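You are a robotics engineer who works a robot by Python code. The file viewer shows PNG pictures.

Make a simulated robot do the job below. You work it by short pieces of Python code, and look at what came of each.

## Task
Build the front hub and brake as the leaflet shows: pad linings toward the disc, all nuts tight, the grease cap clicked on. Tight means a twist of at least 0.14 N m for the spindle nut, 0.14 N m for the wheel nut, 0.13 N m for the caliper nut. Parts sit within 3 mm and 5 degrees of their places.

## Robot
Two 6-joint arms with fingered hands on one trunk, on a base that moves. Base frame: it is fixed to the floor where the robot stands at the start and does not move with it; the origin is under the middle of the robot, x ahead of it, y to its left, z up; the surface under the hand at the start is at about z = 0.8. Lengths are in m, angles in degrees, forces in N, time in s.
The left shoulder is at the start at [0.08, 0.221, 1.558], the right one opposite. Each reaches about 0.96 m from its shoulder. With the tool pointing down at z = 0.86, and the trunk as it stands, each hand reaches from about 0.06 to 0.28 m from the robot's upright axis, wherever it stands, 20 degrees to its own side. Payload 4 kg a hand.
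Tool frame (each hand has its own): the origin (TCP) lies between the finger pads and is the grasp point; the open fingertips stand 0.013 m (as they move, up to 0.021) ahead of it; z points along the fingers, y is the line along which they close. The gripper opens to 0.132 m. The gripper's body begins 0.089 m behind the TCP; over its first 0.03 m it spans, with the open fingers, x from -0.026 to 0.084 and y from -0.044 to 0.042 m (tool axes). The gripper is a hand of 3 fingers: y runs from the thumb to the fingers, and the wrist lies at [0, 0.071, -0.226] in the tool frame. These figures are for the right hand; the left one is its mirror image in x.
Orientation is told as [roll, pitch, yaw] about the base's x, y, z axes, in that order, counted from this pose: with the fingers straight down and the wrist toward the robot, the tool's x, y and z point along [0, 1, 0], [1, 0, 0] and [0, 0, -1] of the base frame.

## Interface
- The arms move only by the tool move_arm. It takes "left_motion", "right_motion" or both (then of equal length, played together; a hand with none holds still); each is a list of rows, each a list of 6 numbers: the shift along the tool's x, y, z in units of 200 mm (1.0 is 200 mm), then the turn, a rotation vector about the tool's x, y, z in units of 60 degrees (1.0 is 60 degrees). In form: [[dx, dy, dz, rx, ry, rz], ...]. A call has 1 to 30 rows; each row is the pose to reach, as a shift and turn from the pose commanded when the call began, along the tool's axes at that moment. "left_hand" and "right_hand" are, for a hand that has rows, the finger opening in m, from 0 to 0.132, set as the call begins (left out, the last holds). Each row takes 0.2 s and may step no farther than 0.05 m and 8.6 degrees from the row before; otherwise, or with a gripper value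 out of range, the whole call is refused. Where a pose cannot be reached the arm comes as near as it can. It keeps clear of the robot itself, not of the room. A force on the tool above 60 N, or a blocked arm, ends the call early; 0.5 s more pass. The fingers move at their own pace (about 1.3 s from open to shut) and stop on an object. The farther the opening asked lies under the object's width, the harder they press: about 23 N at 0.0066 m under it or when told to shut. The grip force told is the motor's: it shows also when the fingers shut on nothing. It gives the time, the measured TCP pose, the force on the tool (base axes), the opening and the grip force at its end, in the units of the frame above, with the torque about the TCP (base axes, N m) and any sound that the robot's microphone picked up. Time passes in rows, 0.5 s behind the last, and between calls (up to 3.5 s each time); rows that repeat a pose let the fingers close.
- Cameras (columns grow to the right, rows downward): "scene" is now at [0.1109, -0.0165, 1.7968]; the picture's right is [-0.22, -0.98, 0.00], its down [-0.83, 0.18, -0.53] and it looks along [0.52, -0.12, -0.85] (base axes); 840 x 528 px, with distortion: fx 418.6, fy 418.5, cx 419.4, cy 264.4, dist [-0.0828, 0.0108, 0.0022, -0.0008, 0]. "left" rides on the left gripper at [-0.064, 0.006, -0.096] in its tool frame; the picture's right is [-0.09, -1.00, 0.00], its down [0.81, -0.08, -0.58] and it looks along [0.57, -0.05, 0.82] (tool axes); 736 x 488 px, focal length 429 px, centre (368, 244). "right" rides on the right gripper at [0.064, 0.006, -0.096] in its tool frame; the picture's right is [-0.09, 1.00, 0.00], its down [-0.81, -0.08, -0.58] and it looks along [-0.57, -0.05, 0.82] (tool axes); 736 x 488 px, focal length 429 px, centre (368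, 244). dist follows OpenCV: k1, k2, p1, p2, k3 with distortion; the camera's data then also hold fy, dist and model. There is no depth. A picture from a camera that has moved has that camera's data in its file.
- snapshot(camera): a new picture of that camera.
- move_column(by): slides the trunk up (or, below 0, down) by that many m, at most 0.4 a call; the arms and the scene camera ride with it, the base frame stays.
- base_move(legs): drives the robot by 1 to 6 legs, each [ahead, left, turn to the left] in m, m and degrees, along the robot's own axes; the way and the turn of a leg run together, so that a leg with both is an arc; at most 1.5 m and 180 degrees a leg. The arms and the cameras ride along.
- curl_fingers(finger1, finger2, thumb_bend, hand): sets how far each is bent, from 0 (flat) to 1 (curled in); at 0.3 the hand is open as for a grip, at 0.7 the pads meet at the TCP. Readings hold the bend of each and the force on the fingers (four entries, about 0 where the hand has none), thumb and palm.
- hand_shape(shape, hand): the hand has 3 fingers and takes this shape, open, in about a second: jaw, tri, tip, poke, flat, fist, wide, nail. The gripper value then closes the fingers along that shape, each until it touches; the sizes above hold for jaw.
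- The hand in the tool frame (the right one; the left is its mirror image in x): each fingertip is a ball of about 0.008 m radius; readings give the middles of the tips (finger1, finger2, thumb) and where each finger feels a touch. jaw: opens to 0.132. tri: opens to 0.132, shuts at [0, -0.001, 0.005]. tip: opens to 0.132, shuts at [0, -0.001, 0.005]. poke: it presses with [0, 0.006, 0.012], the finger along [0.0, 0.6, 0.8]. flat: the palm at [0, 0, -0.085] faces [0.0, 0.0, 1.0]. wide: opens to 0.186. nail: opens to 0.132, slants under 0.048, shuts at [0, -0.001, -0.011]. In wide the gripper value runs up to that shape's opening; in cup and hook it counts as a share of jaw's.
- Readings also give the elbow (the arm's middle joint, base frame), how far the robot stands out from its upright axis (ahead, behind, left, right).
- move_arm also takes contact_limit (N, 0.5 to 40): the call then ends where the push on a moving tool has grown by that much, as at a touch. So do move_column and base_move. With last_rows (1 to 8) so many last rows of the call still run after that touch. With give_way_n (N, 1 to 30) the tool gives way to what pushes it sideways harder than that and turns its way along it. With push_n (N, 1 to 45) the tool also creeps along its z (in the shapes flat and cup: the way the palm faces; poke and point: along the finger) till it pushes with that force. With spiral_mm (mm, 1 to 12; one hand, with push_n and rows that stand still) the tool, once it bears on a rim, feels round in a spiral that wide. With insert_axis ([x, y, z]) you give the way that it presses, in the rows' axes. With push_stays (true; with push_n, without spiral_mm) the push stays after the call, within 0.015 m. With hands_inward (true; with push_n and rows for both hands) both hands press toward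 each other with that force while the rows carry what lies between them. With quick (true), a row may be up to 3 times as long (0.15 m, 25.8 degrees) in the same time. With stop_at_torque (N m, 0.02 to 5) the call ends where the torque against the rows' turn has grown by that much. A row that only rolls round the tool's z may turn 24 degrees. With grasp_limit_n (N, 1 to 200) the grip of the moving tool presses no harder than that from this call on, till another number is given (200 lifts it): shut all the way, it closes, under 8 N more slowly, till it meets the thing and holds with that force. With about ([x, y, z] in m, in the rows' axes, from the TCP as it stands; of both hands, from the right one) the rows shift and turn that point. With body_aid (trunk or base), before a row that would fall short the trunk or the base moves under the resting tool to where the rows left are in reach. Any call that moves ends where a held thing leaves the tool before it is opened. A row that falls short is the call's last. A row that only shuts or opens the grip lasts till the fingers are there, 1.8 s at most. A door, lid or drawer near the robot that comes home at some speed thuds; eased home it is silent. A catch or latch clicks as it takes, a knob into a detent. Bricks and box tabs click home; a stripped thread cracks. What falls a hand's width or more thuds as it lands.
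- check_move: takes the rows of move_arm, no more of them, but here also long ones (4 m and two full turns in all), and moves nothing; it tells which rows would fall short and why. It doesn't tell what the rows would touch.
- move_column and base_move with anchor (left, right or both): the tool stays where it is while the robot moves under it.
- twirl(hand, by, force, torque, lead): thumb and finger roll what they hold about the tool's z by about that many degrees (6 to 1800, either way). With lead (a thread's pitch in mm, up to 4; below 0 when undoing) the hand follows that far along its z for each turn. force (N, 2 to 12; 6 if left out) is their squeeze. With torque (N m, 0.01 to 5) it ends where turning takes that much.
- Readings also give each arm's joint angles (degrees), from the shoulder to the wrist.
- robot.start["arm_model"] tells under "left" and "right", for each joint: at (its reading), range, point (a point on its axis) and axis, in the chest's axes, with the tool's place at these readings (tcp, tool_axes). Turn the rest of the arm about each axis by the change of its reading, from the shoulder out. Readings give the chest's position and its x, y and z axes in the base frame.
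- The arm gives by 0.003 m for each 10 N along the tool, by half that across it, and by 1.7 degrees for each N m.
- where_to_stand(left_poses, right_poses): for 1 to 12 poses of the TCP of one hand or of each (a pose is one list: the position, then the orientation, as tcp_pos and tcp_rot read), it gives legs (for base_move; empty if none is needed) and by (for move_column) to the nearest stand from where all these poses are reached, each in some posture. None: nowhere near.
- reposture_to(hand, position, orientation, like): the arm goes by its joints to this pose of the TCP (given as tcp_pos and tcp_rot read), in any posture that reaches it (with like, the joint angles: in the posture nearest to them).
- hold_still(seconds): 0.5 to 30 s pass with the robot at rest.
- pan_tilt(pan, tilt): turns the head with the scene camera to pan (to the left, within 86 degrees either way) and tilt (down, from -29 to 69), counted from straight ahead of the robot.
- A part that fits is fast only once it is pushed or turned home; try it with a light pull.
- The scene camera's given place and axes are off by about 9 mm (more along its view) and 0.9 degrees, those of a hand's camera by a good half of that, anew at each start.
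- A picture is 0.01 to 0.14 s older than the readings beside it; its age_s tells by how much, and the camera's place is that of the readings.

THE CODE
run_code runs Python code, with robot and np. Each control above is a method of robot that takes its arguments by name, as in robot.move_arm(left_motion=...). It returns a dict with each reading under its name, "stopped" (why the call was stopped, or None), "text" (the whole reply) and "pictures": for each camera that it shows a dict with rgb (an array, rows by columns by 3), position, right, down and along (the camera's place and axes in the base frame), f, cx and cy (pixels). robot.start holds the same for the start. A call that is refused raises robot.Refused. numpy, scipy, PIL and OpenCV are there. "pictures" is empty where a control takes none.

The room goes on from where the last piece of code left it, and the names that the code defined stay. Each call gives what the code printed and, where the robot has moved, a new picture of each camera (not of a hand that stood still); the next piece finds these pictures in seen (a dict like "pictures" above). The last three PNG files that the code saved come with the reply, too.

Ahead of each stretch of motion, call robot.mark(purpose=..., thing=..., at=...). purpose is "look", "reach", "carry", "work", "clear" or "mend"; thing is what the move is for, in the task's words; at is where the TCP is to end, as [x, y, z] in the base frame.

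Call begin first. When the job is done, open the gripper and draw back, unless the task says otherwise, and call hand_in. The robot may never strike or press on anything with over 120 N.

Request:
begin()

```text
The code runs in /workdir/runs/start0.
time: 0.0
left_tcp_pos: [0.599, 0.221, 0.9419]
left_tcp_rot: [0.0, 0.1, 0.0]
left_force: [0.5, -0.7, 0.2]
left_ft_torque: [-0.02, 0.01, -0.02]
left_opening: 0.1319
left_grip_force: 0.1
left_shape: jaw
left_bend: [0.3, 0.3, 0.3]
left_finger forces: [0.0, 0.0, 0.1, 0.0, 0.0, 0.1]
left_fingertips: [[-0.0122, 0.0734, 0.005], [0.0123, 0.0742, 0.0044], [0.0006, -0.0747, 0.0043]]
left_joint angles: [0.0, 38.8, 0.0, 37.2, 0.0, -115.8, 0.0]
left_elbow: [0.3463, 0.2181, 1.2914]
right_tcp_pos: [0.5988, -0.2203, 0.9423]
right_tcp_rot: [0.0, 0.1, -0.1]
right_force: [0.2, 0.8, 0.3]
right_ft_torque: [-0.03, -0.01, 0.01]
right_opening: 0.132
right_grip_force: 0.0
right_shape: jaw
right_bend: [0.3, 0.3, 0.3]
right_finger forces: [0.1, 0.1, 0.0, 0.0, 0.0, 0.1]
right_fingertips: [[0.0117, 0.0734, 0.0045], [-0.0114, 0.0741, 0.005], [-0.0003, -0.075, 0.004]]
right_joint angles: [0.0, 38.8, 0.0, 37.3, 0.0, -115.9, 0.0]
right_elbow: [0.3472, -0.2239, 1.2904]
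trunk travel left (down, up): [-0.811, 0.029]
robot x, y, heading: [-0.0013, 0.0011, 0.1]
stands out: [0.726, 0.29, 0.293, 0.293]
chest position: [0.0047, -0.0005, 1.5588]
chest axes: [[1.0, 0.0, -0.0036], [0.0, 1.0, 0.0], [0.0036, 0.0, 1.0]]
head pan, tilt: [-12.5, 57.5]
at 0 s; pictures: scene, right, left
```

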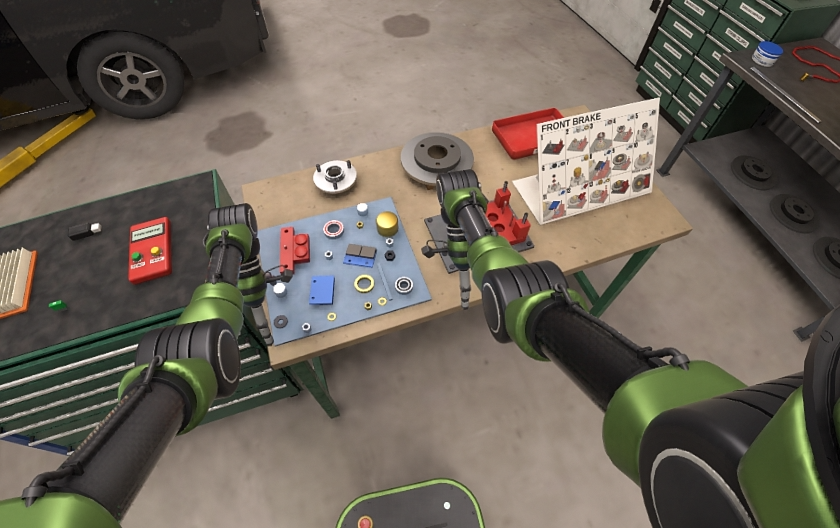

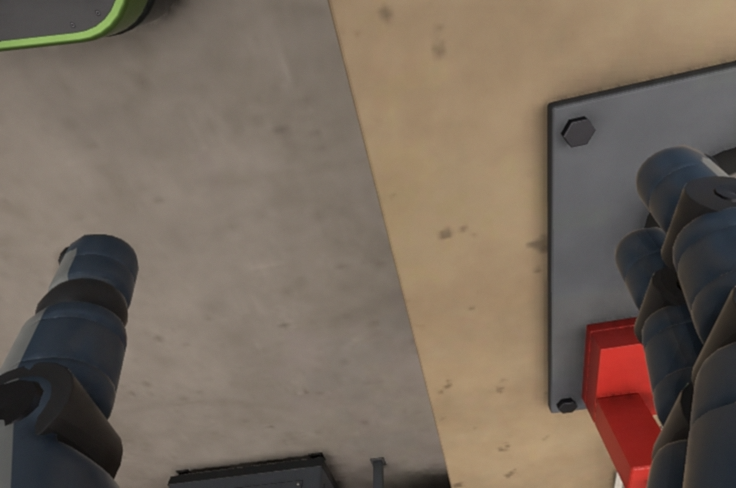

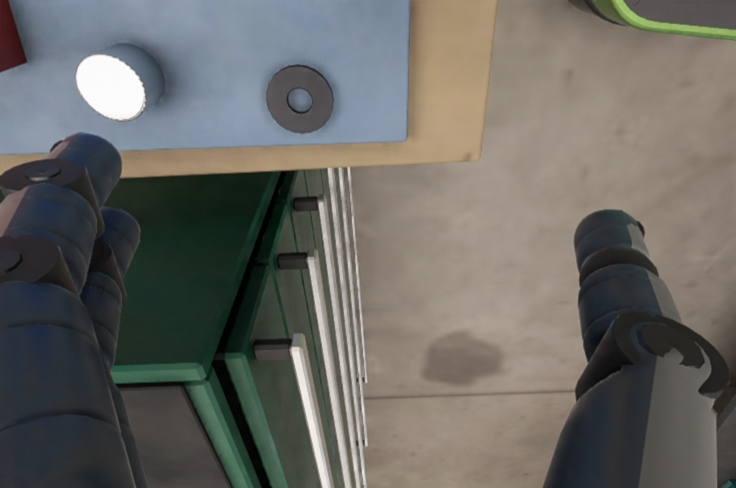

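```python
from PIL import Image
import cv2, json
print(robot.start.keys())
for k,v in robot.start['pictures'].items():
    print(k,{a:(b if a!='rgb' else b.shape) for a,b in v.items()})
print(robot.start['arm_model'])
def crop(img,x0,y0,x1,y1,s,name):
    im=Image.fromarray(img).crop((x0,y0,x1,y1)).resize(((x1-x0)*s,(y1-y0)*s),Image.LANCZOS); im.save(name)
sc=robot.start['pictures']['scene']['rgb']
crop(sc,510,85,680,235,7,'a.png')
crop(sc,240,130,560,360,4,'b.png')
```

```text
dict_keys(['stopped', 'text', 'time', 'left_tcp_pos', 'left_tcp_rot', 'left_force', 'left_ft_torque', 'left_opening', 'left_grip_force', 'left_shape', 'left_bend', 'left_finger forces', 'left_fingertips', 'left_joint angles', 'left_elbow', 'right_tcp_pos', 'right_tcp_rot', 'right_force', 'right_ft_torque', 'right_opening', 'right_grip_force', 'right_shape', 'right_bend', 'right_finger forces', 'right_fingertips', 'right_joint angles', 'right_elbow', 'trunk travel left (down, up)', 'robot x, y, heading', 'stands out', 'chest position', 'chest axes', 'head pan, tilt', 'pictures', 'arm_model'])
scene {'position': array([ 0.1109, -0.0165,  1.7968]), 'right': array([-2.170e-01, -9.762e-01,  8.000e-04]), 'down': array([-0.8251,  0.183 , -0.5345]), 'along': array([ 0.5216, -0.1166, -0.8452]), 'f': 418.6, 'cx': 419.4, 'cy': 264.4, 'fy': 418.5, 'dist': array([-0.0828,  0.0108,  0.0022, -0.0008,  0.    ]), 'model': 'radial', 'age_s': 0.045, 'rgb': (528, 840, 3)}
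right {'position': array([ 0.6069, -0.1561,  1.0391]), 'right': array([ 0.9957, -0.0922, -0.0022]), 'down': array([-0.0742, -0.8147,  0.5751]), 'along': array([-0.0549, -0.5725, -0.8181]), 'f': 428.8, 'cx': 368.0, 'cy': 244.0, 'age_s': 0.034, 'rgb': (488, 736, 3)}
left {'position': array([0.606 , 0.1558, 1.039 ]), 'right': array([-0.9958, -0.092 ,  0.0024]), 'down': array([-0.0739,  0.814 ,  0.5762]), 'along': array([-0.0549,  0.5735, -0.8174]), 'f': 428.8, 'cx': 368.0, 'cy': 244.0, 'age_s': 0.016, 'rgb': (488, 736, 3)}
{'left': {'at': [-0.01, 38.79, 0.0, 37.15, -0.01, -115.81, 0.0], 'range': [[-107.0, 107.0], [-66.0, 124.0], [0.0, 0.0], [2.0, 147.0], [-164.0, 164.0], [-115.0, 115.0], [-172.0, 172.0]], 'point': [[0.074, 0.2208, 0.104], [0.0744, 0.2208, 0.0004], [0.1452, 0.2208, -0.087], [0.3399, 0.2208, -0.2671], [0.437, 0.2208, -0.3302], [0.6629, 0.2208, -0.3859], [0.6182, 0.2208, -0.4398]], 'axis': [[-0.0036, 0.0, 1.0], [-0.0001, -1.0, 0.0], [0.0, 0.0, 0.0], [-0.0001, -1.0, 0.0], [-0.9709, 0.0001, 0.2394], [-0.0001, -1.0, -0.0002], [0.6382, -0.0002, 0.7699]], 'slides': [False, False, False, False, False, False, False], 'tcp': [0.5935, 0.2208, -0.6119], 'tool_axes': [[0.0001, 1.0, 0.0002], [1.0, -0.0001, 0.006], [0.006, 0.0002, -1.0]]}, 'right': {'at': [0.0, 38.75, 0.0, 37.33, 0.0, -115.94, 0.0], 'range': [[-107.0, 107.0], [-66.0, 124.0], [0.0, 0.0], [2.0, 147.0], [-164.0, 164.0], [-115.0, 115.0], [-172.0, 172.0]], 'point': [[0.074, -0.2208, 0.104], [0.0744, -0.2208, 0.0004], [0.1451, -0.2208, -0.0871], [0.3397, -0.2208, -0.2673], [0.437, -0.2208, -0.3301], [0.663, -0.2208, -0.3853], [0.6183, -0.2208, -0.4392]], 'axis': [[0.0036, 0.0, -1.0], [0.0, -1.0, 0.0], [0.0, 0.0, 0.0], [0.0, -1.0, 0.0], [0.9715, 0.0, -0.2371], [0.0, -1.0, 0.0], [-0.6382, 0.0, -0.7699]], 'slides':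 [False, False, False, False, False, False, False], 'tcp': [0.5936, -0.2208, -0.6113], 'tool_axes': [[0.0, 1.0, 0.0], [1.0, 0.0, 0.006], [0.006, 0.0, -1.0]]}}
at 0 s; pictures: a.png, b.png
```

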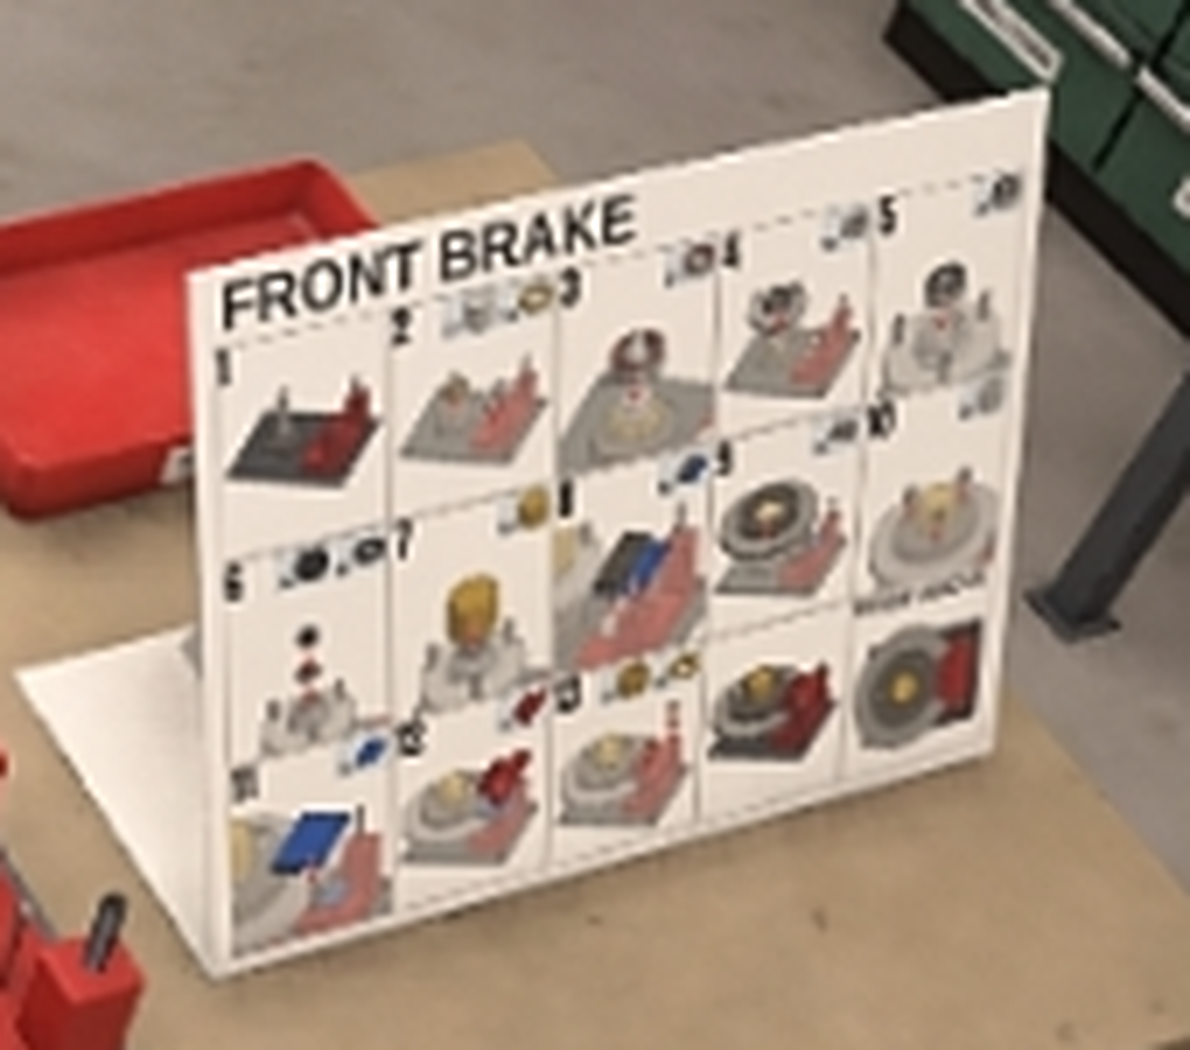

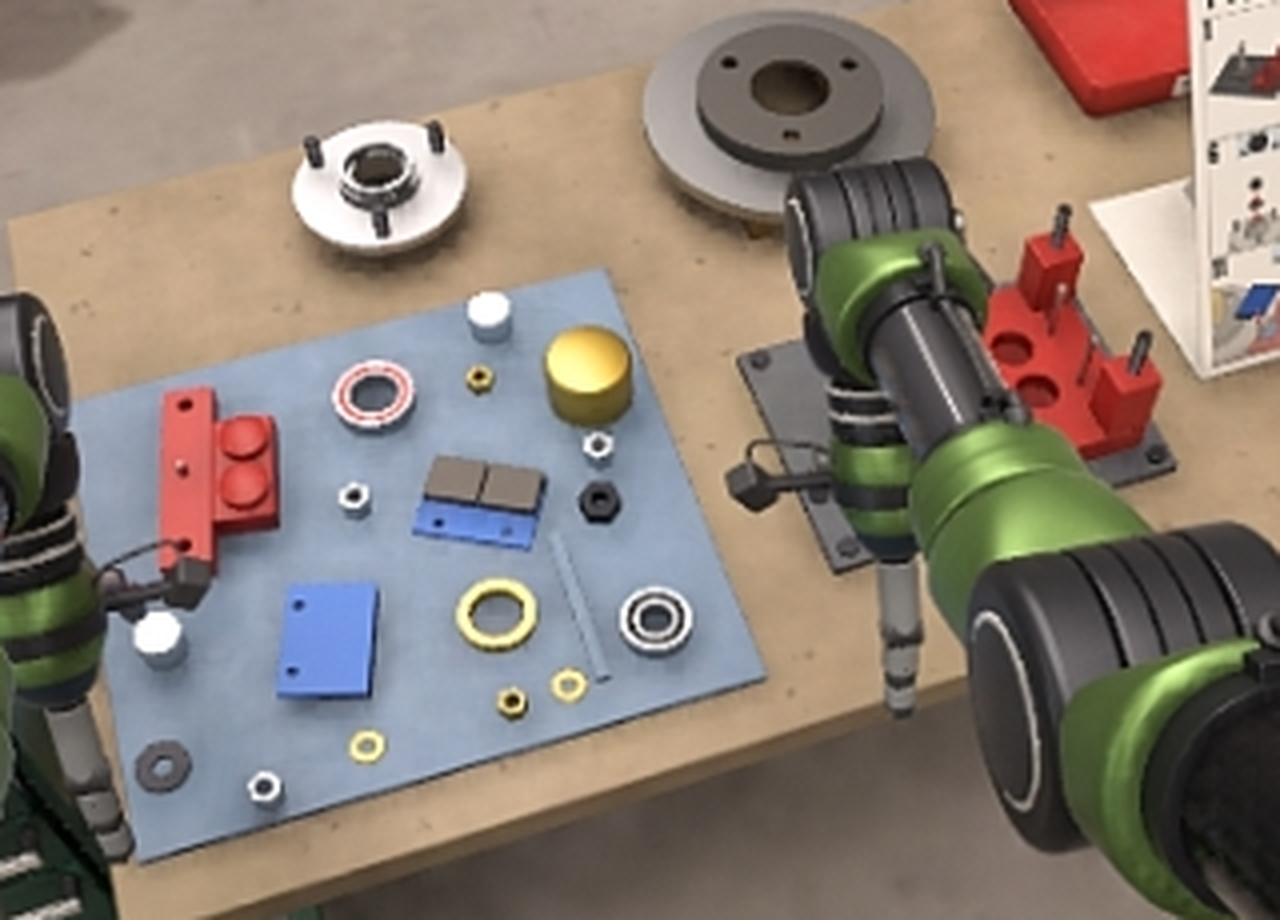

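```python
lib = r'''
import numpy as np, cv2, pickle
from PIL import Image, ImageDraw
from scipy.spatial.transform import Rotation as Rot, Slerp
from scipy.optimize import least_squares
np.set_printoptions(precision=4,suppress=True,linewidth=170)
R0=np.array([[0,1,0],[1,0,0],[0,0,-1.]]).T
def rpy2R(r): return Rot.from_euler('xyz',r,degrees=True).as_matrix()@R0
def R2rpy(R): return Rot.from_matrix(R@R0.T).as_euler('xyz',degrees=True)
def Ryaw(y): return rpy2R([0,0,y])
def camR(c):
    M=np.array([c['right'],c['down'],c['along']]).T
    u,s,v=np.linalg.svd(M); return u@v
def K_(c): return np.array([[c['f'],0,c['cx']],[0,c.get('fy',c['f']),c['cy']],[0,0,1.]])
def ray(c,uv):
    uv=np.array(uv,float).reshape(-1,1,2)
    n=cv2.undistortPoints(uv,K_(c),np.array(c.get('dist',np.zeros(5)),float)).reshape(-1,2)
    d=np.c_[n,np.ones(len(n))]@camR(c).T
    return d/np.linalg.norm(d,axis=1)[:,None]
def onz(c,uv,z):
    d=ray(c,uv); p=np.array(c['position'])
    o=p+d*((z-p[2])/d[:,2])[:,None]
    return o[0] if np.ndim(uv)==1 else o
def proj(c,P):
    P_=np.array(P,float).reshape(-1,3)
    q=(P_-np.array(c['position']))@camR(c)
    x=q[:,0]/q[:,2]; y=q[:,1]/q[:,2]
    if 'dist' in c:
        k1,k2,p1,p2,k3=c['dist']; r2=x*x+y*y; k=1+k1*r2+k2*r2*r2+k3*r2**3
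        x,y=x*k+2*p1*x*y+p2*(r2+2*x*x), y*k+p1*(r2+2*y*y)+2*p2*x*y
    o=np.c_[c['f']*x+c['cx'],c.get('fy',c['f'])*y+c['cy']]
    return o[0] if np.ndim(P)==1 else o
def tri(obs):
    A=np.zeros((3,3));b=np.zeros(3)
    for c,uv in obs:
        d=ray(c,uv)[0]; M=np.eye(3)-np.outer(d,d); A+=M; b+=M@np.array(c['position'])
    P=np.linalg.solve(A,b)
    return P,[np.round(proj(c,P)-np.array(uv),1) for c,uv in obs]
def crop(img,x0,y0,x1,y1,s,name,grid=0):
    im=Image.fromarray(np.clip(img,0,255).astype(np.uint8)).crop((x0,y0,x1,y1)).resize((int((x1-x0)*s),int((y1-y0)*s)),Image.BICUBIC)
    if grid:
        d=ImageDraw.Draw(im)
        for x in range((x0//grid+1)*grid,x1,grid):
            X=(x-x0+.5)*s; d.line([(X,0),(X,8)],fill=(255,0,255)); d.text((X+2,8),str(x),fill=(255,0,255))
            for y in range((y0//grid+1)*grid,y1,grid):
                Y=(y-y0+.5)*s; d.line([(X-2,Y),(X+2,Y)],fill=(255,0,255)); d.line([(X,Y-2),(X,Y+2)],fill=(255,0,255))
        for y in range((y0//grid+1)*grid,y1,grid):
            Y=(y-y0+.5)*s; d.line([(0,Y),(8,Y)],fill=(255,0,255)); d.text((10,Y-5),str(y),fill=(255,0,255))
    if name: im.save(name)
    return im
'''
open('lib.py','w').write(lib); exec(lib)
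def snap(cam,n=1):
    ims=[]
    for i in range(n):
        r=robot.snapshot(camera=cam); c=r['pictures'][cam]; ims.append(c['rgb'].astype(np.float32))
    c=dict(c); c['rgb']=np.clip(np.mean(ims,0)+.5,0,255).astype(np.uint8); return c
r=robot.snapshot(camera='scene'); print(r.keys()); print(r['text'])
S0=snap('scene',8); L0=snap('left',3); Rr0=snap('right',3)
pts={'mat FL':(276,345),'mat FR':(431,299),'mat BR':(391,197),'washer':(281,322),'piston1':(279,289),'hub':(335,175),'disc':(437,152),'plateFL':(449,273),'plateFR':(534,246),'plateBL':(424,219),'leafL':(541,224),'leafR':(652,192),'tableFL':(272,360),'tableFR':(691,230),'tableBL':(242,185)}
for k,v in pts.items(): print(k,onz(S0,v,0.8))
print(tri([(S0,(280.7,321.5)),(L0,(299.5,99))]))
print(tri([(S0,(452,267)),(Rr0,(578,131))]))
print(tri([(S0,(529,243.7)),(Rr0,(567,405))]))
```

```text
dict_keys(['stopped', 'text', 'taken', 'pictures'])
taken
mat FL [0.569  0.2534 0.8   ]
mat FR [ 0.6123 -0.1606  0.8   ]
mat BR [ 0.9907 -0.1213  0.8   ]
washer [0.6308 0.2377 0.8   ]
piston1 [0.7318 0.2386 0.8   ]
hub [1.1259 0.0412 0.8   ]
disc [ 1.158  -0.3119  0.8   ]
plateFL [ 0.6806 -0.2283  0.8   ]
plateFR [ 0.7159 -0.4947  0.8   ]
plateBL [ 0.882 -0.203  0.8  ]
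leafL [ 0.788  -0.5454  0.8   ]
leafR [ 0.8364 -0.9601  0.8   ]
tableFL [0.531  0.2652 0.8   ]
tableFR [ 0.6684 -1.0038  0.8   ]
tableBL [1.1522 0.345  0.8   ]
(array([0.639 , 0.2382, 0.7853]), [array([1.5, 0.1]), array([-1.1,  6.7])])
(array([ 0.7069, -0.247 ,  0.8028]), [array([ 1.1, -3.6]), array([-16. , -10.8])])
(array([ 0.7273, -0.4752,  0.8236]), [array([-0.9, -4.4]), array([-16.7,  -6.4])])
at 0 s; pictures: none, as the robot has not moved
```

```python
lib2=r'''
AM=robot.start['arm_model']
ST=dict(robot.start)
def upd(r):
    for k,v in r.items():
        if k not in('pictures',): ST[k]=v
def pose(h): return np.array(ST[h+'_tcp_pos'],float), rpy2R(ST[h+'_tcp_rot'])
def _rot(a,t):
    a=np.array(a,float); n=np.linalg.norm(a)
    if n==0: return np.eye(3)
    a=a/n; K=np.array([[0,-a[2],a[1]],[a[2],0,-a[0]],[-a[1],a[0],0]]); t=np.radians(t)
    return np.eye(3)+np.sin(t)*K+(1-np.cos(t))*K@K
def fk(h,q,chest=None,allpts=False):
    m=AM[h]; R=np.eye(3); t=np.zeros(3); pts=[]
    for i in range(7):
        p=np.array(m['point'][i]); pts.append(R@p+t)
        Ri=_rot(m['axis'][i],q[i]-m['at'][i]); t=R@(p-Ri@p)+t; R=R@Ri
    P=R@np.array(m['tcp'])+t; Rt=R@np.array(m['tool_axes']).T
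    if chest is None: chest=(np.array(ST['chest position']),np.array(ST['chest axes']).T)
    cp,cR=chest
    if allpts: return [cp+cR@p for p in pts]+[cp+cR@P]
    return cp+cR@P,cR@Rt
IDX=[0,1,3,4,5,6]
def ik(h,P,R,q0=None,chest=None):
    m=AM[h]; rg=np.array(m['range'])[IDX]
    if q0 is None: q0=ST[h+'_joint angles']
    x0=np.clip(np.array(q0,float)[IDX],rg[:,0]+.01,rg[:,1]-.01)
    def f(x):
        q=np.zeros(7); q[IDX]=x; p,r=fk(h,q,chest)
        return np.r_[(p-P)*1000,Rot.from_matrix(r@R.T).as_rotvec()*200]
    s=least_squares(f,x0,bounds=(rg[:,0],rg[:,1]),max_nfev=60,xtol=1e-5,ftol=1e-5)
    q=np.zeros(7); q[IDX]=s.x
    return q,np.linalg.norm(s.fun),np.min(np.minimum(s.x-rg[:,0],rg[:,1]-s.x))
def chest_at(x,y,z,th=0): return (np.array([x,y,z]),_rot([0,0,1],th))
'''
open('lib2.py','w').write(lib2); exec(lib2)
print(fk('right',ST['right_joint angles']),pose('right'))
def bestik(h,P,R,chest):
    best=None
    for q5,q6,q7 in [(60,-70,60),(-60,-70,-60),(60,-70,-60),(-60,-70,60),(120,-50,150),(-120,-50,-150),(0,-40,160),(0,-40,-160)]:
        o=ik(h,np.array(P),R,[0,40,0,50,q5,q6,q7],chest)
        if o[1]<1 and (best is None or o[2]>best[2]): best=o
    return best
for cz in (1.56,1.35,1.2):
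  for P in ([0.6,-0.3,0.86],[0.5,-0.1,0.82],[0.75,-0.2,0.85]):
    print(cz,P)
    for yaw in (-150,-120,-90,-60,-30,0,30,60,90,120,150,180):
        b=bestik('right',P,Ryaw(yaw),chest_at(0,0,cz))
        if b is not None: print('   ',yaw,np.round(b[0]),round(b[2]))
```

```text
(array([ 0.5966, -0.2213,  0.9456]), array([[ 0.    ,  1.    ,  0.0034],
       [ 1.    ,  0.    ,  0.    ],
       [ 0.    ,  0.0034, -1.    ]])) (array([ 0.5988, -0.2203,  0.9423]), array([[ 0.0017,  1.    , -0.0017],
       [ 1.    , -0.0017,  0.    ],
       [ 0.    , -0.0017, -1.    ]]))
1.56 [0.6, -0.3, 0.86]
    -150 [ 14.  19.   0.  54.  36. -48. 117.] 52
    -120 [ 16.  27.   0.  42.  43. -65.  86.] 40
    90 [  1.  32.   0.  34. -43. -71. -74.] 32
    120 [   2.   22.    0.   50.  -41.  -56. -103.] 48
    150 [   5.   17.    0.   57.  -25.  -40. -141.] 31
    180 [ 10.  16.   0.  59.  11. -36. 164.] 8
1.56 [0.5, -0.1, 0.82]
    -150 [-13.   3.   0.  68.  19. -35. 151.] 21
    -120 [ -9.   7.   0.  64.  40. -51. 108.] 62
    -90 [ -7.  13.   0.  56.  43. -70.  81.] 45
    -60 [ -7.  21.   0.  44.  37. -84.  57.] 31
    -30 [-10.  30.   0.  29.  24. -91.  33.] 24
    60 [-22.  31.   0.  27. -23. -91. -32.] 24
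    90 [-24.  21.   0.  43. -36. -85. -56.] 30
    120 [-25.  14.   0.  55. -43. -71. -80.] 44
    150 [ -23.    7.    0.   64.  -41.  -52. -106.] 62
    180 [ -19.    3.    0.   68.  -21.  -35. -148.] 24
1.56 [0.75, -0.2, 0.85]
1.35 [0.6, -0.3, 0.86]
    -150 [ 14.  17.   0.  94.  27. -80. 139.] 33
    -120 [  16.   21.    0.   87. -141.   95.  -68.] 20
    -90 [  16.   27.    0.   77. -138.  112.  -92.] 3
    90 [  1.  24.   0.  83. 139. 102.  78.] 13
    120 [   2.   18.    0.   91.  -33.  -86. -127.] 29
    150 [   5.   15.    0.   96.  -16.  -74. -156.] 16
    180 [ 10.  14.   0.  97.   7. -72. 170.] 2
1.35 [0.5, -0.1, 0.82]
    -150 [-13.  -0.   0. 108.  11. -70. 163.] 9
    -120 [ -9.   3.   0. 105.  31. -81. 131.] 34
    -90 [ -7.   8.   0.  99.  40. -98. 106.] 17
    120 [-25.   8.   0.  98. 140.  99.  76.] 16
    150 [ -23.    3.    0.  104.  -31.  -82. -130.] 33
    180 [ -19.   -0.    0.  108.  -13.  -70. -161.] 11
1.35 [0.75, -0.2, 0.85]
    -150 [  1.  40.   0.  54.  23. -61. 143.] 29
    -120 [  4.  47.   0.  41.  37. -72. 110.] 39
    120 [  -7.   48.    0.   39.  -38.  -73. -106.] 37
    150 [  -5.   40.    0.   53.  -25.  -62. -139.] 33
1.2 [0.6, -0.3, 0.86]
    -150 [  14.   26.    0.  106.   27. -100.  149.] 15
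    -120 [  16.   30.    0.   99. -138.  112.  -53.] 3
    120 [   2.   28.    0.  104.  -34. -105. -139.] 10
    150 [   5.   25.    0.  109.  -16.  -96. -162.] 10
1.2 [0.5, -0.1, 0.82]
    -150 [-13.   9.   0. 124.  11. -95. 168.] 4
    -120 [  -9.   12.    0.  120.   31. -103.  144.] 12
    150 [ -23.   12.    0.  120.  -32. -104. -143.] 11
    180 [ -19.   10.    0.  124.  -12.  -95. -166.] 6
1.2 [0.75, -0.2, 0.85]
    -150 [  1.  44.   0.  71.  20. -81. 152.] 20
    -120 [  4.  49.   0.  62.  35. -91. 124.] 24
    -90 [   4.   57.    0.   47. -139.  103.  -84.] 12
    90 [ -8.  58.   0.  44. 139. 105.  88.] 10
    120 [  -7.   50.    0.   61.  -36.  -92. -120.] 23
    150 [  -5.   45.    0.   71.  -22.  -82. -148.] 24
at 0 s; pictures: none, as the robot has not moved
```

```python
for cz in (1.56,1.48,1.40,1.32):
  print('chest',cz)
  for yaw in (-45,-70,-90,-110,-130,-150):
    s=''
    for z in (0.81,0.90,1.0):
        ok=[]; q0=[0,20,0,60,35,-70,90]
        for r_ in np.arange(0.25,0.9,0.025):
            q,e,mg=ik('right',np.array([0.074+r_,-0.221,z]),Ryaw(yaw),q0,chest_at(0,0,cz))
            if e<1 and mg>3 and q[3]>12: ok.append(r_); q0=q
        s+='  z%.2f: '%z+('%.2f-%.2f'%(ok[0],ok[-1]) if ok else '   -     ')
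    print('  yaw',yaw,s)
P={'pistonA':((279.5,289),.82),'pistonB':((362.3,208),.82),'seal':((364.3,283.3),.805),'brgR':((333.3,228.3),.81),'brgK':((404,284.7),.81),'washer':((280.7,321.5),.803),'nutK':((390,255),.81),'cap':((387,220),.84),'padIn':((360,255),.81),'padOut':((322,289.5),.81),'cal':((292,249),.83),'n1':((306.2,326.5),.81),'n2':((328.5,254),.81),'n3':((389.5,241),.81),'b1':((360,224.5),.81),'b2':((368,305.3),.81),'w1':((331.7,316.5),.803),'w2':((382,301),.803),'hub':((335,174),.85),'disc':((437.3,152),.86),'stud1':((505.5,182),.90),'stud2':((526,213.5),.90)}
G={k:onz(S0,*v) for k,v in P.items()}
for k,v in G.items(): print(k,v)
crop(S0['rgb'],230,250,720,528,2.5,'a.png')
```

```text
chest 1.56
  yaw -45   z0.81: 0.25-0.43  z0.90: 0.45-0.53  z1.00: 0.58-0.58
  yaw -70   z0.81: 0.25-0.45  z0.90: 0.25-0.53  z1.00: 0.50-0.60
  yaw -90   z0.81: 0.25-0.48  z0.90: 0.25-0.55  z1.00: 0.25-0.63
  yaw -110   z0.81: 0.25-0.50  z0.90: 0.25-0.58  z1.00: 0.25-0.65
  yaw -130   z0.81: 0.25-0.53  z0.90: 0.25-0.60  z1.00: 0.25-0.68
  yaw -150   z0.81: 0.25-0.55  z0.90: 0.25-0.63  z1.00: 0.25-0.70
chest 1.48
  yaw -45   z0.81: 0.43-0.50  z0.90: 0.55-0.58  z1.00:    -     
  yaw -70   z0.81: 0.25-0.53  z0.90: 0.48-0.60  z1.00: 0.60-0.63
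  yaw -90   z0.81: 0.25-0.55  z0.90: 0.25-0.63  z1.00: 0.48-0.65
  yaw -110   z0.81: 0.25-0.58  z0.90: 0.25-0.65  z1.00: 0.25-0.68
  yaw -130   z0.81: 0.25-0.60  z0.90: 0.25-0.65  z1.00: 0.25-0.70
  yaw -150   z0.81: 0.25-0.63  z0.90: 0.25-0.68  z1.00: 0.25-0.73
chest 1.4
  yaw -45   z0.81: 0.55-0.55  z0.90:    -       z1.00:    -     
  yaw -70   z0.81: 0.45-0.58  z0.90: 0.58-0.63  z1.00: 0.65-0.65
  yaw -90   z0.81: 0.25-0.60  z0.90: 0.45-0.65  z1.00: 0.60-0.68
  yaw -110   z0.81: 0.25-0.63  z0.90: 0.25-0.68  z1.00: 0.45-0.70
  yaw -130   z0.81: 0.25-0.65  z0.90: 0.25-0.70  z1.00: 0.30-0.73
  yaw -150   z0.81: 0.25-0.68  z0.90: 0.25-0.73  z1.00: 0.30-0.75
chest 1.32
  yaw -45   z0.81:    -       z0.90:    -       z1.00:    -     
  yaw -70   z0.81: 0.58-0.63  z0.90: 0.65-0.65  z1.00:    -     
  yaw -90   z0.81: 0.43-0.65  z0.90: 0.58-0.68  z1.00: 0.65-0.70
  yaw -110   z0.81: 0.25-0.68  z0.90: 0.40-0.70  z1.00: 0.58-0.73
  yaw -130   z0.81: 0.25-0.70  z0.90: 0.28-0.73  z1.00: 0.48-0.75
  yaw -150   z0.81: 0.25-0.70  z0.90: 0.30-0.75  z1.00: 0.38-0.78
pistonA [0.7191 0.2321 0.82  ]
pistonB [ 0.9487 -0.0264  0.82  ]
seal [0.696  0.0066 0.805 ]
brgR [0.8989 0.0688 0.81  ]
brgK [ 0.6655 -0.0979  0.81  ]
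washer [0.6308 0.2376 0.803 ]
nutK [ 0.7687 -0.0783  0.81  ]
cap [ 0.8708 -0.0898  0.84  ]
padIn [0.7872 0.0048 0.81  ]
padOut [0.6987 0.1212 0.81  ]
cal [0.8357 0.1894 0.83  ]
n1 [0.599  0.1716 0.81  ]
n2 [0.8102 0.0921 0.81  ]
n3 [ 0.8169 -0.0856  0.81  ]
b1 [ 0.8955 -0.0106  0.81  ]
b2 [0.625  0.0069 0.81  ]
w1 [0.6167 0.105  0.803 ]
w2 [ 0.6332 -0.0314  0.803 ]
hub [1.0793 0.0378 0.85  ]
disc [ 1.0948 -0.2951  0.86  ]
stud1 [ 0.8884 -0.4479  0.9   ]
stud2 [ 0.7635 -0.4648  0.9   ]
at 0 s; pictures: a.png
```

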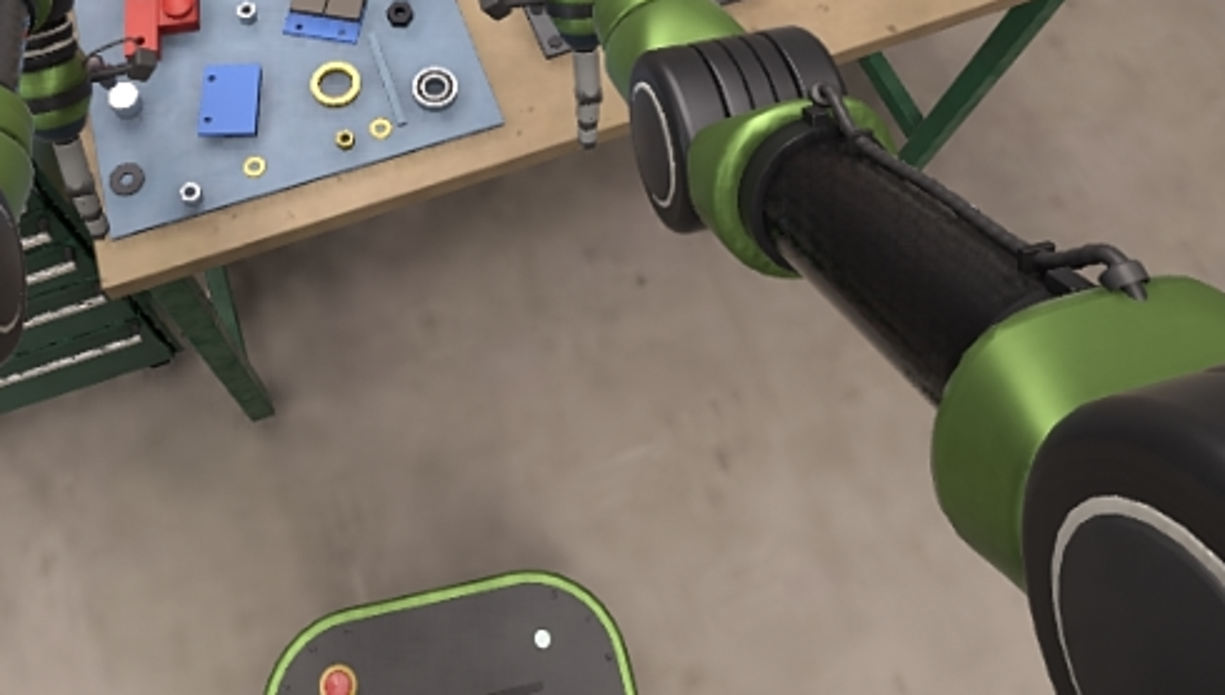

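```python
print('leg',onz(S0,(335,416),0),onz(S0,(300,365),0.74))
BL=onz(S0,(541,224),.8);BR=onz(S0,(652,192),.8)
n=np.cross(BR-BL,[0,0,1]);n/=np.linalg.norm(n)
for uv in((537,124),(660,98)):
    d=ray(S0,uv)[0];p=S0['position'];print(p+d*((BL-p)@n)/(d@n))
# nominal hand camera mounts in tool frame
MNT={}
for h in('left','right'):
    c=robot.start['pictures'][h];p,R=pose(h)
    MNT[h]=(R.T@(c['position']-p),R.T@camR(c)); print(h,MNT[h])
def lookpose(h,C,T,roll):
    a=np.array(T,float)-C;a/=np.linalg.norm(a)
    r=np.cross(a,[0,0,1]);r/=np.linalg.norm(r);d=np.cross(a,r)
    Rc=np.c_[r,d,a]@_rot([0,0,1],roll)
    R=Rc@MNT[h][1].T
    return np.array(C)-R@MNT[h][0],R
for roll in range(-180,180,30):
    P_,R_=lookpose('right',np.array([0.50,-0.70,1.05]),[0.82,-0.755,0.94],roll)
    o=ik('right',P_,R_,[30,30,0,50,0,-70,0]); print(roll,P_,np.round(R2rpy(R_)),np.round(o[0]),round(o[1],1),round(o[2]))
print('side view')
for C in ([0.57,-0.47,1.0],[0.60,-0.56,1.0]):
  for roll in range(-180,180,30):
    P_,R_=lookpose('right',np.array(C),[0.81,-0.36,0.87],roll)
    best=None
    for q0 in ([0,0,0,100,0,-70,0],[30,-20,0,100,60,-70,60],[0,-20,0,100,-60,-70,-60],[0,-20,0,100,0,-50,150],[0,-20,0,100,0,-50,-150]):
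        o=ik('right',P_,R_,q0,chest_at(0.37,-0.35,1.46))
        if best is None or (round(o[1]),-o[2])<(round(best[1]),-best[2]): best=o
    o=best
    print(roll,P_,np.round(R2rpy(R_)),np.round(o[0]),round(o[1],1),round(o[2]))
```

```text
leg [0.5658 0.2416 0.    ] [0.5271 0.2099 0.74  ]
[ 0.7742 -0.4266  1.2047]
[ 0.8133 -0.7619  1.2029]
left (array([-0.0652,  0.0068, -0.0971]), array([[-0.092 ,  0.814 ,  0.5735],
       [-0.9958, -0.0749, -0.0535],
       [-0.0006, -0.576 ,  0.8174]]))
right (array([ 0.0642,  0.0078, -0.0968]), array([[-0.0905, -0.8148, -0.5726],
       [ 0.9959, -0.0738, -0.0524],
       [ 0.0005, -0.575 ,  0.8182]]))
-180 [ 0.6074 -0.7204  1.01  ] [-36.   3.  84.] [  45.   33.    0.   50.  -25.  -33. -102.] 0.0 48
-150 [ 0.6075 -0.7188  1.0095] [-36. -25.  75.] [  50.   47.    0.   28.   -0.  -42. -105.] 0.0 26
-120 [ 0.6079 -0.7171  1.0098] [-27. -53.  59.] [  54.   54.    0.   12.   18.  -48. -101.] 28.5 10
-90 [ 0.6085 -0.7158  1.0108] [ 21. -74.   6.] [ 57.  52.   0.  12.  34. -59. -90.] 59.1 10
-60 [ 0.6091 -0.7153  1.0124] [ 91. -60. -71.] [ 60.  49.   0.  12.  52. -68. -77.] 81.5 10
-30 [ 0.6096 -0.7157  1.014 ] [105. -33. -91.] [ 60.  44.   0.  12.  72. -75. -62.] 92.2 10
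0 [ 0.6098 -0.7169  1.0153] [ 106.   -5. -101.] [ 58.  40.   0.  12.  96. -77. -46.] 89.0 10
30 [ 0.6098 -0.7186  1.0158] [ 103.   23. -112.] [ 54.  37.   0.  12. 121. -76. -31.] 72.6 10
60 [ 0.6094 -0.7202  1.0155] [  91.   50. -129.] [ 49.  36.   0.  12. 146. -71. -19.] 46.0 10
90 [ 0.6088 -0.7215  1.0145] [  46.   68. -178.] [ 46.  35.   0.  16. 164. -61.  -5.] 19.2 0
120 [ 0.6082 -0.722   1.0129] [-13.  57. 118.] [  41.   26.    0.   42. -160.  -31.  -11.] 0.0 4
150 [ 0.6077 -0.7216  1.0113] [-31.  31.  96.] [ 42.  27.   0.  53. -79. -18. -70.] 0.0 51
side view
-180 [ 0.6646 -0.4288  0.9461] [-29.   2. 119.] [-61. -31.   0. 131. 130.  99. 124.] 0.0 16
-150 [ 0.6637 -0.4274  0.9456] [-28. -24. 105.] [-39. -35.   0. 136. -25. -88. -54.] 0.0 11
-120 [ 0.6631 -0.4258  0.9458] [-16. -50.  85.] [-12. -37.   0. 134.   4. -82. -61.] 0.0 13
-90 [ 0.663  -0.4243  0.9469] [ 25. -66.  35.] [ 10. -37.   0. 126.  30. -87. -67.] 0.0 21
-60 [ 0.6634 -0.4235  0.9483] [ 79. -56. -26.] [ 23. -37.   0. 115.  50. -94. -64.] 0.0 21
-30 [ 0.6642 -0.4235  0.9499] [ 96. -32. -52.] [  29.  -38.    0.  104. -111.   97.  125.] 0.0 18
0 [ 0.6652 -0.4242  0.9511] [ 99.  -5. -66.] [ 13. -40.   0.  95. 100. -82. -45.] 0.0 26
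30 [ 0.6661 -0.4256  0.9516] [ 95.  21. -80.] [-81. -38.   0.  91.  37.  63.  74.] 0.0 26
60 [ 0.6667 -0.4272  0.9513] [  81.   46. -102.] [-96. -32.   0.  93.  62.  87.  75.] 0.0 11
90 [ 0.6668 -0.4287  0.9503] [  43.   60. -147.] [-94. -28.   0. 100.  76.  98.  86.] 0.0 13
120 [ 0.6664 -0.4295  0.9488] [ -4.  52. 160.] [-88. -27.   0. 110.  90. 105.  98.] 0.0 10
150 [ 0.6656 -0.4295  0.9473] [-23.  29. 134.] [-77. -28.   0. 122. 108. 105. 112.] 0.0 10
-180 [ 0.6774 -0.4889  0.9499] [-31.   3. 138.] [-27. -44.   0. 136. 143.  55.  91.] 0.0 11
-150 [ 0.6761 -0.4879  0.9493] [-30. -25. 125.] [  -1.  -37.    0.  136.   -3.  -71. -107.] 0.0 11
-120 [ 0.675  -0.4866  0.9496] [-19. -51. 106.] [  15.  -28.    0.  129.   15.  -93. -106.] 0.0 18
-90 [ 0.6744 -0.4853  0.9506] [ 24. -68.  55.] [  26.  -23.    0.  118.   29. -109.  -96.] 0.0 6
-60 [ 0.6745 -0.4844  0.9521] [ 82. -57. -10.] [  33.  -22.    0.  106.   43. -115.  -81.] 14.9 0
-30 [ 0.6752 -0.4841  0.9537] [ 98. -32. -34.] [  36.  -24.    0.   96.   61. -115.  -62.] 33.3 0
0 [ 0.6764 -0.4846  0.9549] [101.  -5. -47.] [  38.  -28.    0.   90.   81. -115.  -40.] 30.7 0
30 [ 0.6777 -0.4856  0.9555] [ 97.  22. -60.] [  43.  -33.    0.   89.   97. -115.  -16.] 10.1 0
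60 [ 0.6788 -0.4869  0.9552] [ 84.  47. -81.] [ 38. -42.   0.  95. 115. -97.   4.] 0.0 18
90 [ 0.6794 -0.4882  0.9542] [  43.   63. -127.] [ -87.  -46.    0.  106. -117.  -81.  -73.] 0.0 20
120 [ 0.6793 -0.4891  0.9527] [ -6.  53. 177.] [-81. -46.   0. 118. -96. -80. -67.] 0.0 20
150 [ 0.6786 -0.4894  0.9511] [-25.  29. 152.] [-58. -47.   0. 129. 105.  65. 113.] 0.0 18
at 0 s; pictures: none, as the robot has not moved
```

```python
e=(BR-BL)/np.linalg.norm(BR-BL)
TT=[]
for uv,B in(((537,124),BL),((660,98),BR)):
    d=ray(S0,uv)[0];p=S0['position'];TT.append(p+d*((B-p)@e)/(d@e));print(TT[-1])
LC=(BL+BR+TT[0]+TT[1])/4; print(LC)
lib3=r'''
CMD={}
LOG=[]
def cmdpose(h): return CMD.get(h) or pose(h)
def torows(h,poses,base=None):
    p0,R0_=base or cmdpose(h)
    return [list(map(float,np.r_[R0_.T@(np.array(p)-p0)/0.2,np.degrees(Rot.from_matrix(R0_.T@R).as_rotvec())/60])) for p,R in poses]
def ang(Ra,Rb): return np.degrees(Rot.from_matrix(Ra.T@Rb).magnitude())
def resample(dense,n=None,dl=0.042,da=7.6,ease=True,nmin=2):
    # dense: list of (p,R); returns rows evenly spread in cost, eased at both ends
    c=[0]
    for a,b in zip(dense[:-1],dense[1:]): c.append(c[-1]+max(np.linalg.norm(b[0]-a[0])/dl,ang(a[1],b[1])/da,1e-9))
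    c=np.array(c); T=c[-1]
    def prof(n):
        w=np.ones(n)
        if ease and n>=4: w[0]=.55; w[-1]=.4; w[-2]=.8
        return w
    if n is None:
        n=max(nmin,int(np.ceil(T)))
        while prof(n).sum()<T: n+=1
    w=prof(n); s=np.minimum(np.cumsum(w)/w.sum()*T,T)
    P=np.array([d[0] for d in dense]); sl=Slerp(c,Rot.from_matrix([d[1] for d in dense]))
    return [(np.array([np.interp(x,c,P[:,i]) for i in range(3)]),sl(x).as_matrix()) for x in s]
def line(a,b,n=40):
    sl=Slerp([0,1],Rot.from_matrix([a[1],b[1]]))
    return [(np.array(a[0])*(1-t)+np.array(b[0])*t,sl(t).as_matrix()) for t in np.linspace(0,1,n)]
def jline(h,b,qb,n=40,a=None,qa=None):
    qa=np.array(ST[h+'_joint angles'] if qa is None else qa,float); a=a or cmdpose(h); qb=np.array(qb,float)
    fa=fk(h,qa); fb=fk(h,qb); ea=(a[0]-fa[0],Rot.from_matrix(a[1]@fa[1].T).as_rotvec()); eb=(b[0]-fb[0],Rot.from_matrix(b[1]@fb[1].T).as_rotvec())
    out=[]
    for t in np.linspace(0,1,n):
        p,R=fk(h,qa*(1-t)+qb*t); u,s,v=np.linalg.svd(R); 
        out.append((p+ea[0]*(1-t)+eb[0]*t,Rot.from_rotvec(ea[1]*(1-t)+eb[1]*t).as_matrix()@u@v))
    return out
def checkpath(h,poses,chest=None,q=None,verbose=False):
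    q=ST[h+'_joint angles'] if q is None else q; we=0; wm=999; jump=0; ebs=999
    for p,R in poses:
        q2,e,m=ik(h,p,R,q,chest); we=max(we,e); wm=min(wm,m); jump=max(jump,np.abs(q2-np.array(q)).max()); q=q2; ebs=min(ebs,q[3])
        if verbose: print(p,np.round(R2rpy(R)),np.round(q),round(e,1))
    return dict(err=round(we,1),margin=round(wm,1),jump=round(jump,1),elbow=round(ebs),q=np.round(q))
def brief(r,hs=('left',)):
    s='t=%.1f stopped=%s'%(r['time'],r['stopped'])
    for h in hs:
        s+='\n %s pos %s rot %s F %s T %s open %.4f grip %.1f'%(h,r[h+'_tcp_pos'],r[h+'_tcp_rot'],r[h+'_force'],r[h+'_ft_torque'],r[h+'_opening'],r[h+'_grip_force'])
    extra=[l for l in r['text'].split('\n') if l.split(':')[0] not in robot.start and l.strip()]
    print(s+('\n '+'\n '.join(extra) if extra else ''))
def run(left=None,right=None,quiet=False,**kw):
    n=max(len(x) for x in(left,right) if x is not None); a={}
    for h,ps in(('left',left),('right',right)):
        if ps is not None:
            ps=list(ps)+[ps[-1]]*(n-len(ps)); a[h+'_motion']=torows(h,ps)
    r=robot.move_arm(**a,**kw); upd(r); LOG.append(r)
    soft=any(k in kw for k in('push_n','give_way_n','spiral_mm'))
    for h,ps in(('left',left),('right',right)):
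        if ps is not None:
            CMD[h]=None if (r['stopped'] or soft) else (np.array(ps[-1][0],float),ps[-1][1])
            if CMD[h] is not None:
                p,R=pose(h)
                if np.linalg.norm(p-CMD[h][0])>0.003 or ang(R,CMD[h][1])>1.5:
                    print('!! off from commanded',h,p-CMD[h][0],ang(R,CMD[h][1]))
    if not quiet: brief(r,[h for h,ps in(('left',left),('right',right)) if ps is not None])
    return r
def do(fn,hs=('left',),**kw):
    r=getattr(robot,fn)(**kw); upd(r); LOG.append(r); brief(r,hs); return r
def mark(purpose,thing,at): robot.mark(purpose=purpose,thing=thing,at=[float(x) for x in at])
'''
open('lib3.py','w').write(lib3); exec(lib3)
RP=lookpose('right',np.array([0.545,-0.70,1.09]),LC+[0,0,-0.01],-180)
o=ik('right',*RP,[45,33,0,50,-25,-33,-100]);print(RP[0],R2rpy(RP[1]),o)
dR=jline('right',RP,o[0]); 
LP=(np.array([0.43,0.12,1.08]),Ryaw(115))
ol=ik('left',*LP,[0,10,0,90,-40,-80,-100]);print(ol)
dL=jline('left',LP,ol[0])
nn=max(len(resample(dR)),len(resample(dL)))
pr=resample(dR,nn);pl=resample(dL,nn)
print(checkpath('right',pr,verbose=True));print(checkpath('left',pl,verbose=True))
print(robot.check_move(left_motion=torows('left',pl),right_motion=torows('right',pr))['text'])
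```

```text
[ 0.9379 -0.5279  1.0586]
[ 0.9838 -0.9429  1.0587]
[ 0.8865 -0.7441  0.9293]
[ 0.647  -0.7151  1.0358] [-28.439    2.4535  87.224 ] (array([  41.4039,   43.2616,    0.    ,   39.4796,  -28.2703,  -38.7541, -103.5081]), np.float64(2.798139453126422e-08), np.float64(37.47959632852519))
(array([ -41.8181,  -26.4878,    0.    ,  129.5073,  -25.9217,  -51.5247, -172.    ]), np.float64(157.7986115923904), np.float64(7.787548383930698e-12))
[ 0.6049 -0.226   0.9417] [ 1. -1.  1.] [   1.   41.    0.   34.   -0. -113.   -2.] 0.0
[ 0.6159 -0.2367  0.941 ] [ 2. -4.  2.] [   2.   41.    0.   34.   -1. -111.   -5.] 0.0
[ 0.6265 -0.2481  0.9408] [ 2. -7.  4.] [   3.   41.    0.   34.   -2. -108.   -8.] 0.0
[ 0.6367 -0.2599  0.9411] [ 3. -9.  5.] [   4.   41.    0.   34.   -3. -106.  -11.] 0.0
[ 0.6464 -0.2723  0.9419] [  3. -12.   7.] [   6.   41.    0.   35.   -4. -104.  -14.] 0.0
[ 0.6556 -0.2851  0.9431] [  3. -14.   9.] [   7.   41.    0.   35.   -5. -101.  -18.] 0.0
[ 0.6642 -0.2983  0.9447] [  3. -17.  11.] [  8.  41.   0.  35.  -6. -99. -21.] 0.0
[ 0.6721 -0.312   0.9467] [  2. -19.  14.] [ 10.  41.   0.  35.  -7. -96. -24.] 0.0
[ 0.6794 -0.3261  0.949 ] [  2. -21.  16.] [ 11.  41.   0.  36.  -8. -94. -28.] 0.0
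[ 0.686  -0.3404  0.9515] [  0. -23.  19.] [ 12.  41.   0.  36.  -9. -92. -31.] 0.0
[ 0.6918 -0.3551  0.9543] [ -1. -25.  22.] [ 14.  41.   0.  36.  -9. -89. -34.] 0.0
[ 0.6969 -0.37    0.9573] [ -2. -26.  25.] [ 15.  41.   0.  36. -10. -87. -37.] 0.0
[ 0.7012 -0.3851  0.9605] [ -4. -27.  28.] [ 16.  41.   0.  36. -11. -85. -41.] 0.0
[ 0.7048 -0.4003  0.9638] [ -6. -28.  32.] [ 18.  41.   0.  37. -12. -82. -44.] 0.0
[ 0.7077 -0.4158  0.9671] [ -8. -29.  35.] [ 19.  42.   0.  37. -13. -80. -47.] 0.0
[ 0.7098 -0.4313  0.9706] [-10. -29.  39.] [ 20.  42.   0.  37. -14. -78. -50.] 0.0
[ 0.7112 -0.447   0.9741] [-13. -29.  43.] [ 21.  42.   0.  37. -15. -75. -53.] 0.0
[ 0.7118 -0.4627  0.9776] [-15. -29.  46.] [ 23.  42.   0.  37. -16. -73. -56.] 0.0
[ 0.7119 -0.4784  0.9811] [-17. -29.  50.] [ 24.  42.   0.  37. -16. -71. -60.] 0.0
[ 0.7112 -0.4942  0.9846] [-19. -28.  53.] [ 25.  42.   0.  38. -17. -69. -63.] 0.0
[ 0.71   -0.5101  0.9882] [-21. -27.  57.] [ 26.  42.   0.  38. -18. -66. -66.] 0.0
[ 0.7082 -0.5259  0.9917] [-23. -25.  60.] [ 28.  42.   0.  38. -19. -64. -69.] 0.0
[ 0.7057 -0.5417  0.9951] [-24. -24.  63.] [ 29.  42.   0.  38. -20. -62. -72.] 0.0
[ 0.7027 -0.5575  0.9986] [-26. -22.  66.] [ 30.  42.   0.  38. -21. -60. -75.] 0.0
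[ 0.6992 -0.5732  1.0021] [-27. -20.  68.] [ 31.  42.   0.  38. -21. -58. -78.] 0.0
[ 0.6952 -0.589   1.0056] [-28. -18.  71.] [ 32.  42.   0.  39. -22. -56. -81.] 0.0
[ 0.6908 -0.6046  1.0091] [-29. -16.  73.] [ 33.  43.   0.  39. -23. -53. -84.] 0.0
[ 0.6859 -0.6202  1.0126] [-29. -13.  75.] [ 35.  43.   0.  39. -24. -51. -86.] 0.0
[ 0.6806 -0.6358  1.0162] [-30. -11.  78.] [ 36.  43.   0.  39. -25. -49. -89.] 0.0
[ 0.6748 -0.6512  1.0198] [-30.  -8.  80.] [ 37.  43.   0.  39. -25. -47. -92.] 0.0
[ 0.6687 -0.6666  1.0235] [-30.  -6.  82.] [ 38.  43.   0.  39. -26. -45. -95.] 0.0
[ 0.6623 -0.6819  1.0272] [-29.  -3.  83.] [ 39.  43.   0.  39. -27. -43. -98.] 0.0
[ 0.6555 -0.6971  1.0311] [-29.  -1.  85.] [  40.   43.    0.   39.  -27.  -41. -100.] 0.0
[ 0.6498 -0.7091  1.0342] [-29.   1.  87.] [  41.   43.    0.   39.  -28.  -40. -102.] 0.0
[ 0.647  -0.7151  1.0358] [-28.   2.  87.] [  41.   43.    0.   39.  -28.  -39. -104.] 0.0
{'err': np.float64(0.0), 'margin': np.float64(2.2), 'jump': np.float64(3.7), 'elbow': 34, 'q': array([  41.,   43.,    0.,   39.,  -28.,  -39., -104.])}
[0.6015 0.2125 0.9382] [-1. -1. -4.] [  -1.   40.    0.   33.   -1. -113.   -4.] 0.0
[0.605  0.197  0.9321] [ -4.  -3. -10.] [  -2.   40.    0.   34.   -2. -110.  -10.] 0.0
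[0.6071 0.1818 0.9272] [ -6.  -6. -17.] [  -3.   39.    0.   35.   -3. -108.  -16.] 0.0
[0.6076 0.1669 0.9234] [ -8.  -8. -23.] [  -4.   38.    0.   36.   -5. -106.  -23.] 0.0
[0.6066 0.1525 0.9205] [-10. -10. -30.] [  -5.   37.    0.   38.   -6. -105.  -29.] 0.0
[0.6044 0.1386 0.9184] [-11. -13. -37.] [  -6.   36.    0.   39.   -7. -103.  -36.] 0.0
[0.6007 0.1253 0.9169] [-12. -15. -43.] [  -7.   34.    0.   41.   -7. -101.  -42.] 0.0
[0.5959 0.1129 0.9161] [-13. -18. -50.] [  -8.   33.    0.   43.   -8. -100.  -48.] 0.0
[0.5899 0.1013 0.9159] [-13. -20. -57.] [ -9.  32.   0.  45.  -9. -98. -55.] 0.0
[0.5827 0.0907 0.9161] [-13. -22. -64.] [-10.  30.   0.  48.  -9. -97. -61.] 0.0
[0.5747 0.0812 0.9167] [-13. -25. -72.] [-10.  29.   0.  50.  -9. -95. -68.] 0.0
[0.5659 0.0727 0.9177] [-12. -27. -79.] [-11.  28.   0.  52.  -9. -94. -74.] 0.0
[0.5565 0.0654 0.919 ] [-11. -28. -87.] [-12.  26.   0.  55.  -9. -93. -81.] 0.0
[0.5466 0.0592 0.9205] [-10. -30. -94.] [-13.  25.   0.  57.  -9. -91. -87.] 0.0
[0.5364 0.0542 0.9224] [  -9.  -31. -102.] [-13.  23.   0.  60.  -9. -90. -94.] 0.0
[0.5259 0.0504 0.9245] [  -7.  -32. -110.] [ -14.   22.    0.   63.   -8.  -89. -100.] 0.0
[0.5155 0.0479 0.927 ] [  -5.  -33. -119.] [ -15.   20.    0.   65.   -8.  -88. -107.] 0.0
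[0.5051 0.0465 0.9298] [  -3.  -34. -127.] [ -15.   18.    0.   68.   -7.  -87. -113.] 0.0
[0.495  0.0463 0.9329] [  -1.  -34. -135.] [ -16.   17.    0.   71.   -6.  -86. -120.] 0.0
[0.4853 0.0471 0.9364] [   1.  -33. -144.] [ -16.   15.    0.   74.   -5.  -85. -127.] 0.0
[0.4761 0.0488 0.9404] [   3.  -33. -152.] [ -17.   13.    0.   77.   -4.  -84. -134.] 0.0
[0.4675 0.0516 0.9449] [   5.  -32. -160.] [ -17.   12.    0.   80.   -2.  -83. -141.] 0.0
[0.4597 0.0551 0.95  ] [   6.  -30. -168.] [ -17.   10.    0.   84.   -0.  -83. -148.] 0.0
[0.4526 0.0594 0.9558] [   8.  -29. -176.] [ -17.    8.    0.   87.    1.  -82. -155.] 0.0
[0.4464 0.0644 0.9625] [  9. -27. 176.] [ -17.    7.    0.   90.    4.  -82. -162.] 0.0
[0.4412 0.0699 0.9701] [ 10. -24. 169.] [ -17.    5.    0.   94.    6.  -82. -169.] 0.0
[0.4369 0.0758 0.9787] [ 10. -22. 162.] [ -18.    3.    0.   98.    5.  -82. -172.] 14.6
[0.4335 0.082  0.9883] [ 10. -19. 155.] [ -20.    1.    0.  102.    3.  -82. -172.] 37.1
[0.431  0.0884 0.9992] [  9. -16. 148.] [ -22.   -1.    0.  106.    1.  -81. -172.] 59.4
[0.4293 0.0948 1.0114] [  8. -13. 141.] [ -25.   -4.    0.  111.   -2.  -80. -172.] 81.4
[0.4285 0.1011 1.0252] [  7. -10. 135.] [ -28.   -7.    0.  116.   -6.  -76. -172.] 102.6
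[0.4284 0.1073 1.0405] [  5.  -7. 129.] [ -32.  -12.    0.  121.  -11.  -71. -172.] 122.5
[0.4289 0.1133 1.0575] [  3.  -4. 122.] [ -37.  -18.    0.  125.  -18.  -63. -172.] 140.3
[0.4296 0.1178 1.0723] [  1.  -1. 117.] [ -40.  -24.    0.  128.  -23.  -55. -172.] 152.4
[0.43 0.12 1.08] [  0.   0. 115.] [ -42.  -26.    0.  129.  -26.  -52. -172.] 157.8
{'err': np.float64(157.8), 'margin': np.float64(0.0), 'jump': np.float64(8.2), 'elbow': 33, 'q': array([ -42.,  -26.,    0.,  129.,  -26.,  -52., -172.])}
Traceback (most recent call last):
  File "code6", line 83, in <module>
    print(robot.check_move(left_motion=torows('left',pl),right_motion=torows('right',pr))['text'])
          ~~~~~~~~~~~~~~~~^^^^^^^^^^^^^^^^^^^^^^^^^^^^^^^^^^^^^^^^^^^^^^^^^^^^^^^^^^^^^^^
Refused: the rows must be a list of 1 to 30 entries
at 0 s; pictures: none, as the robot has not moved
```

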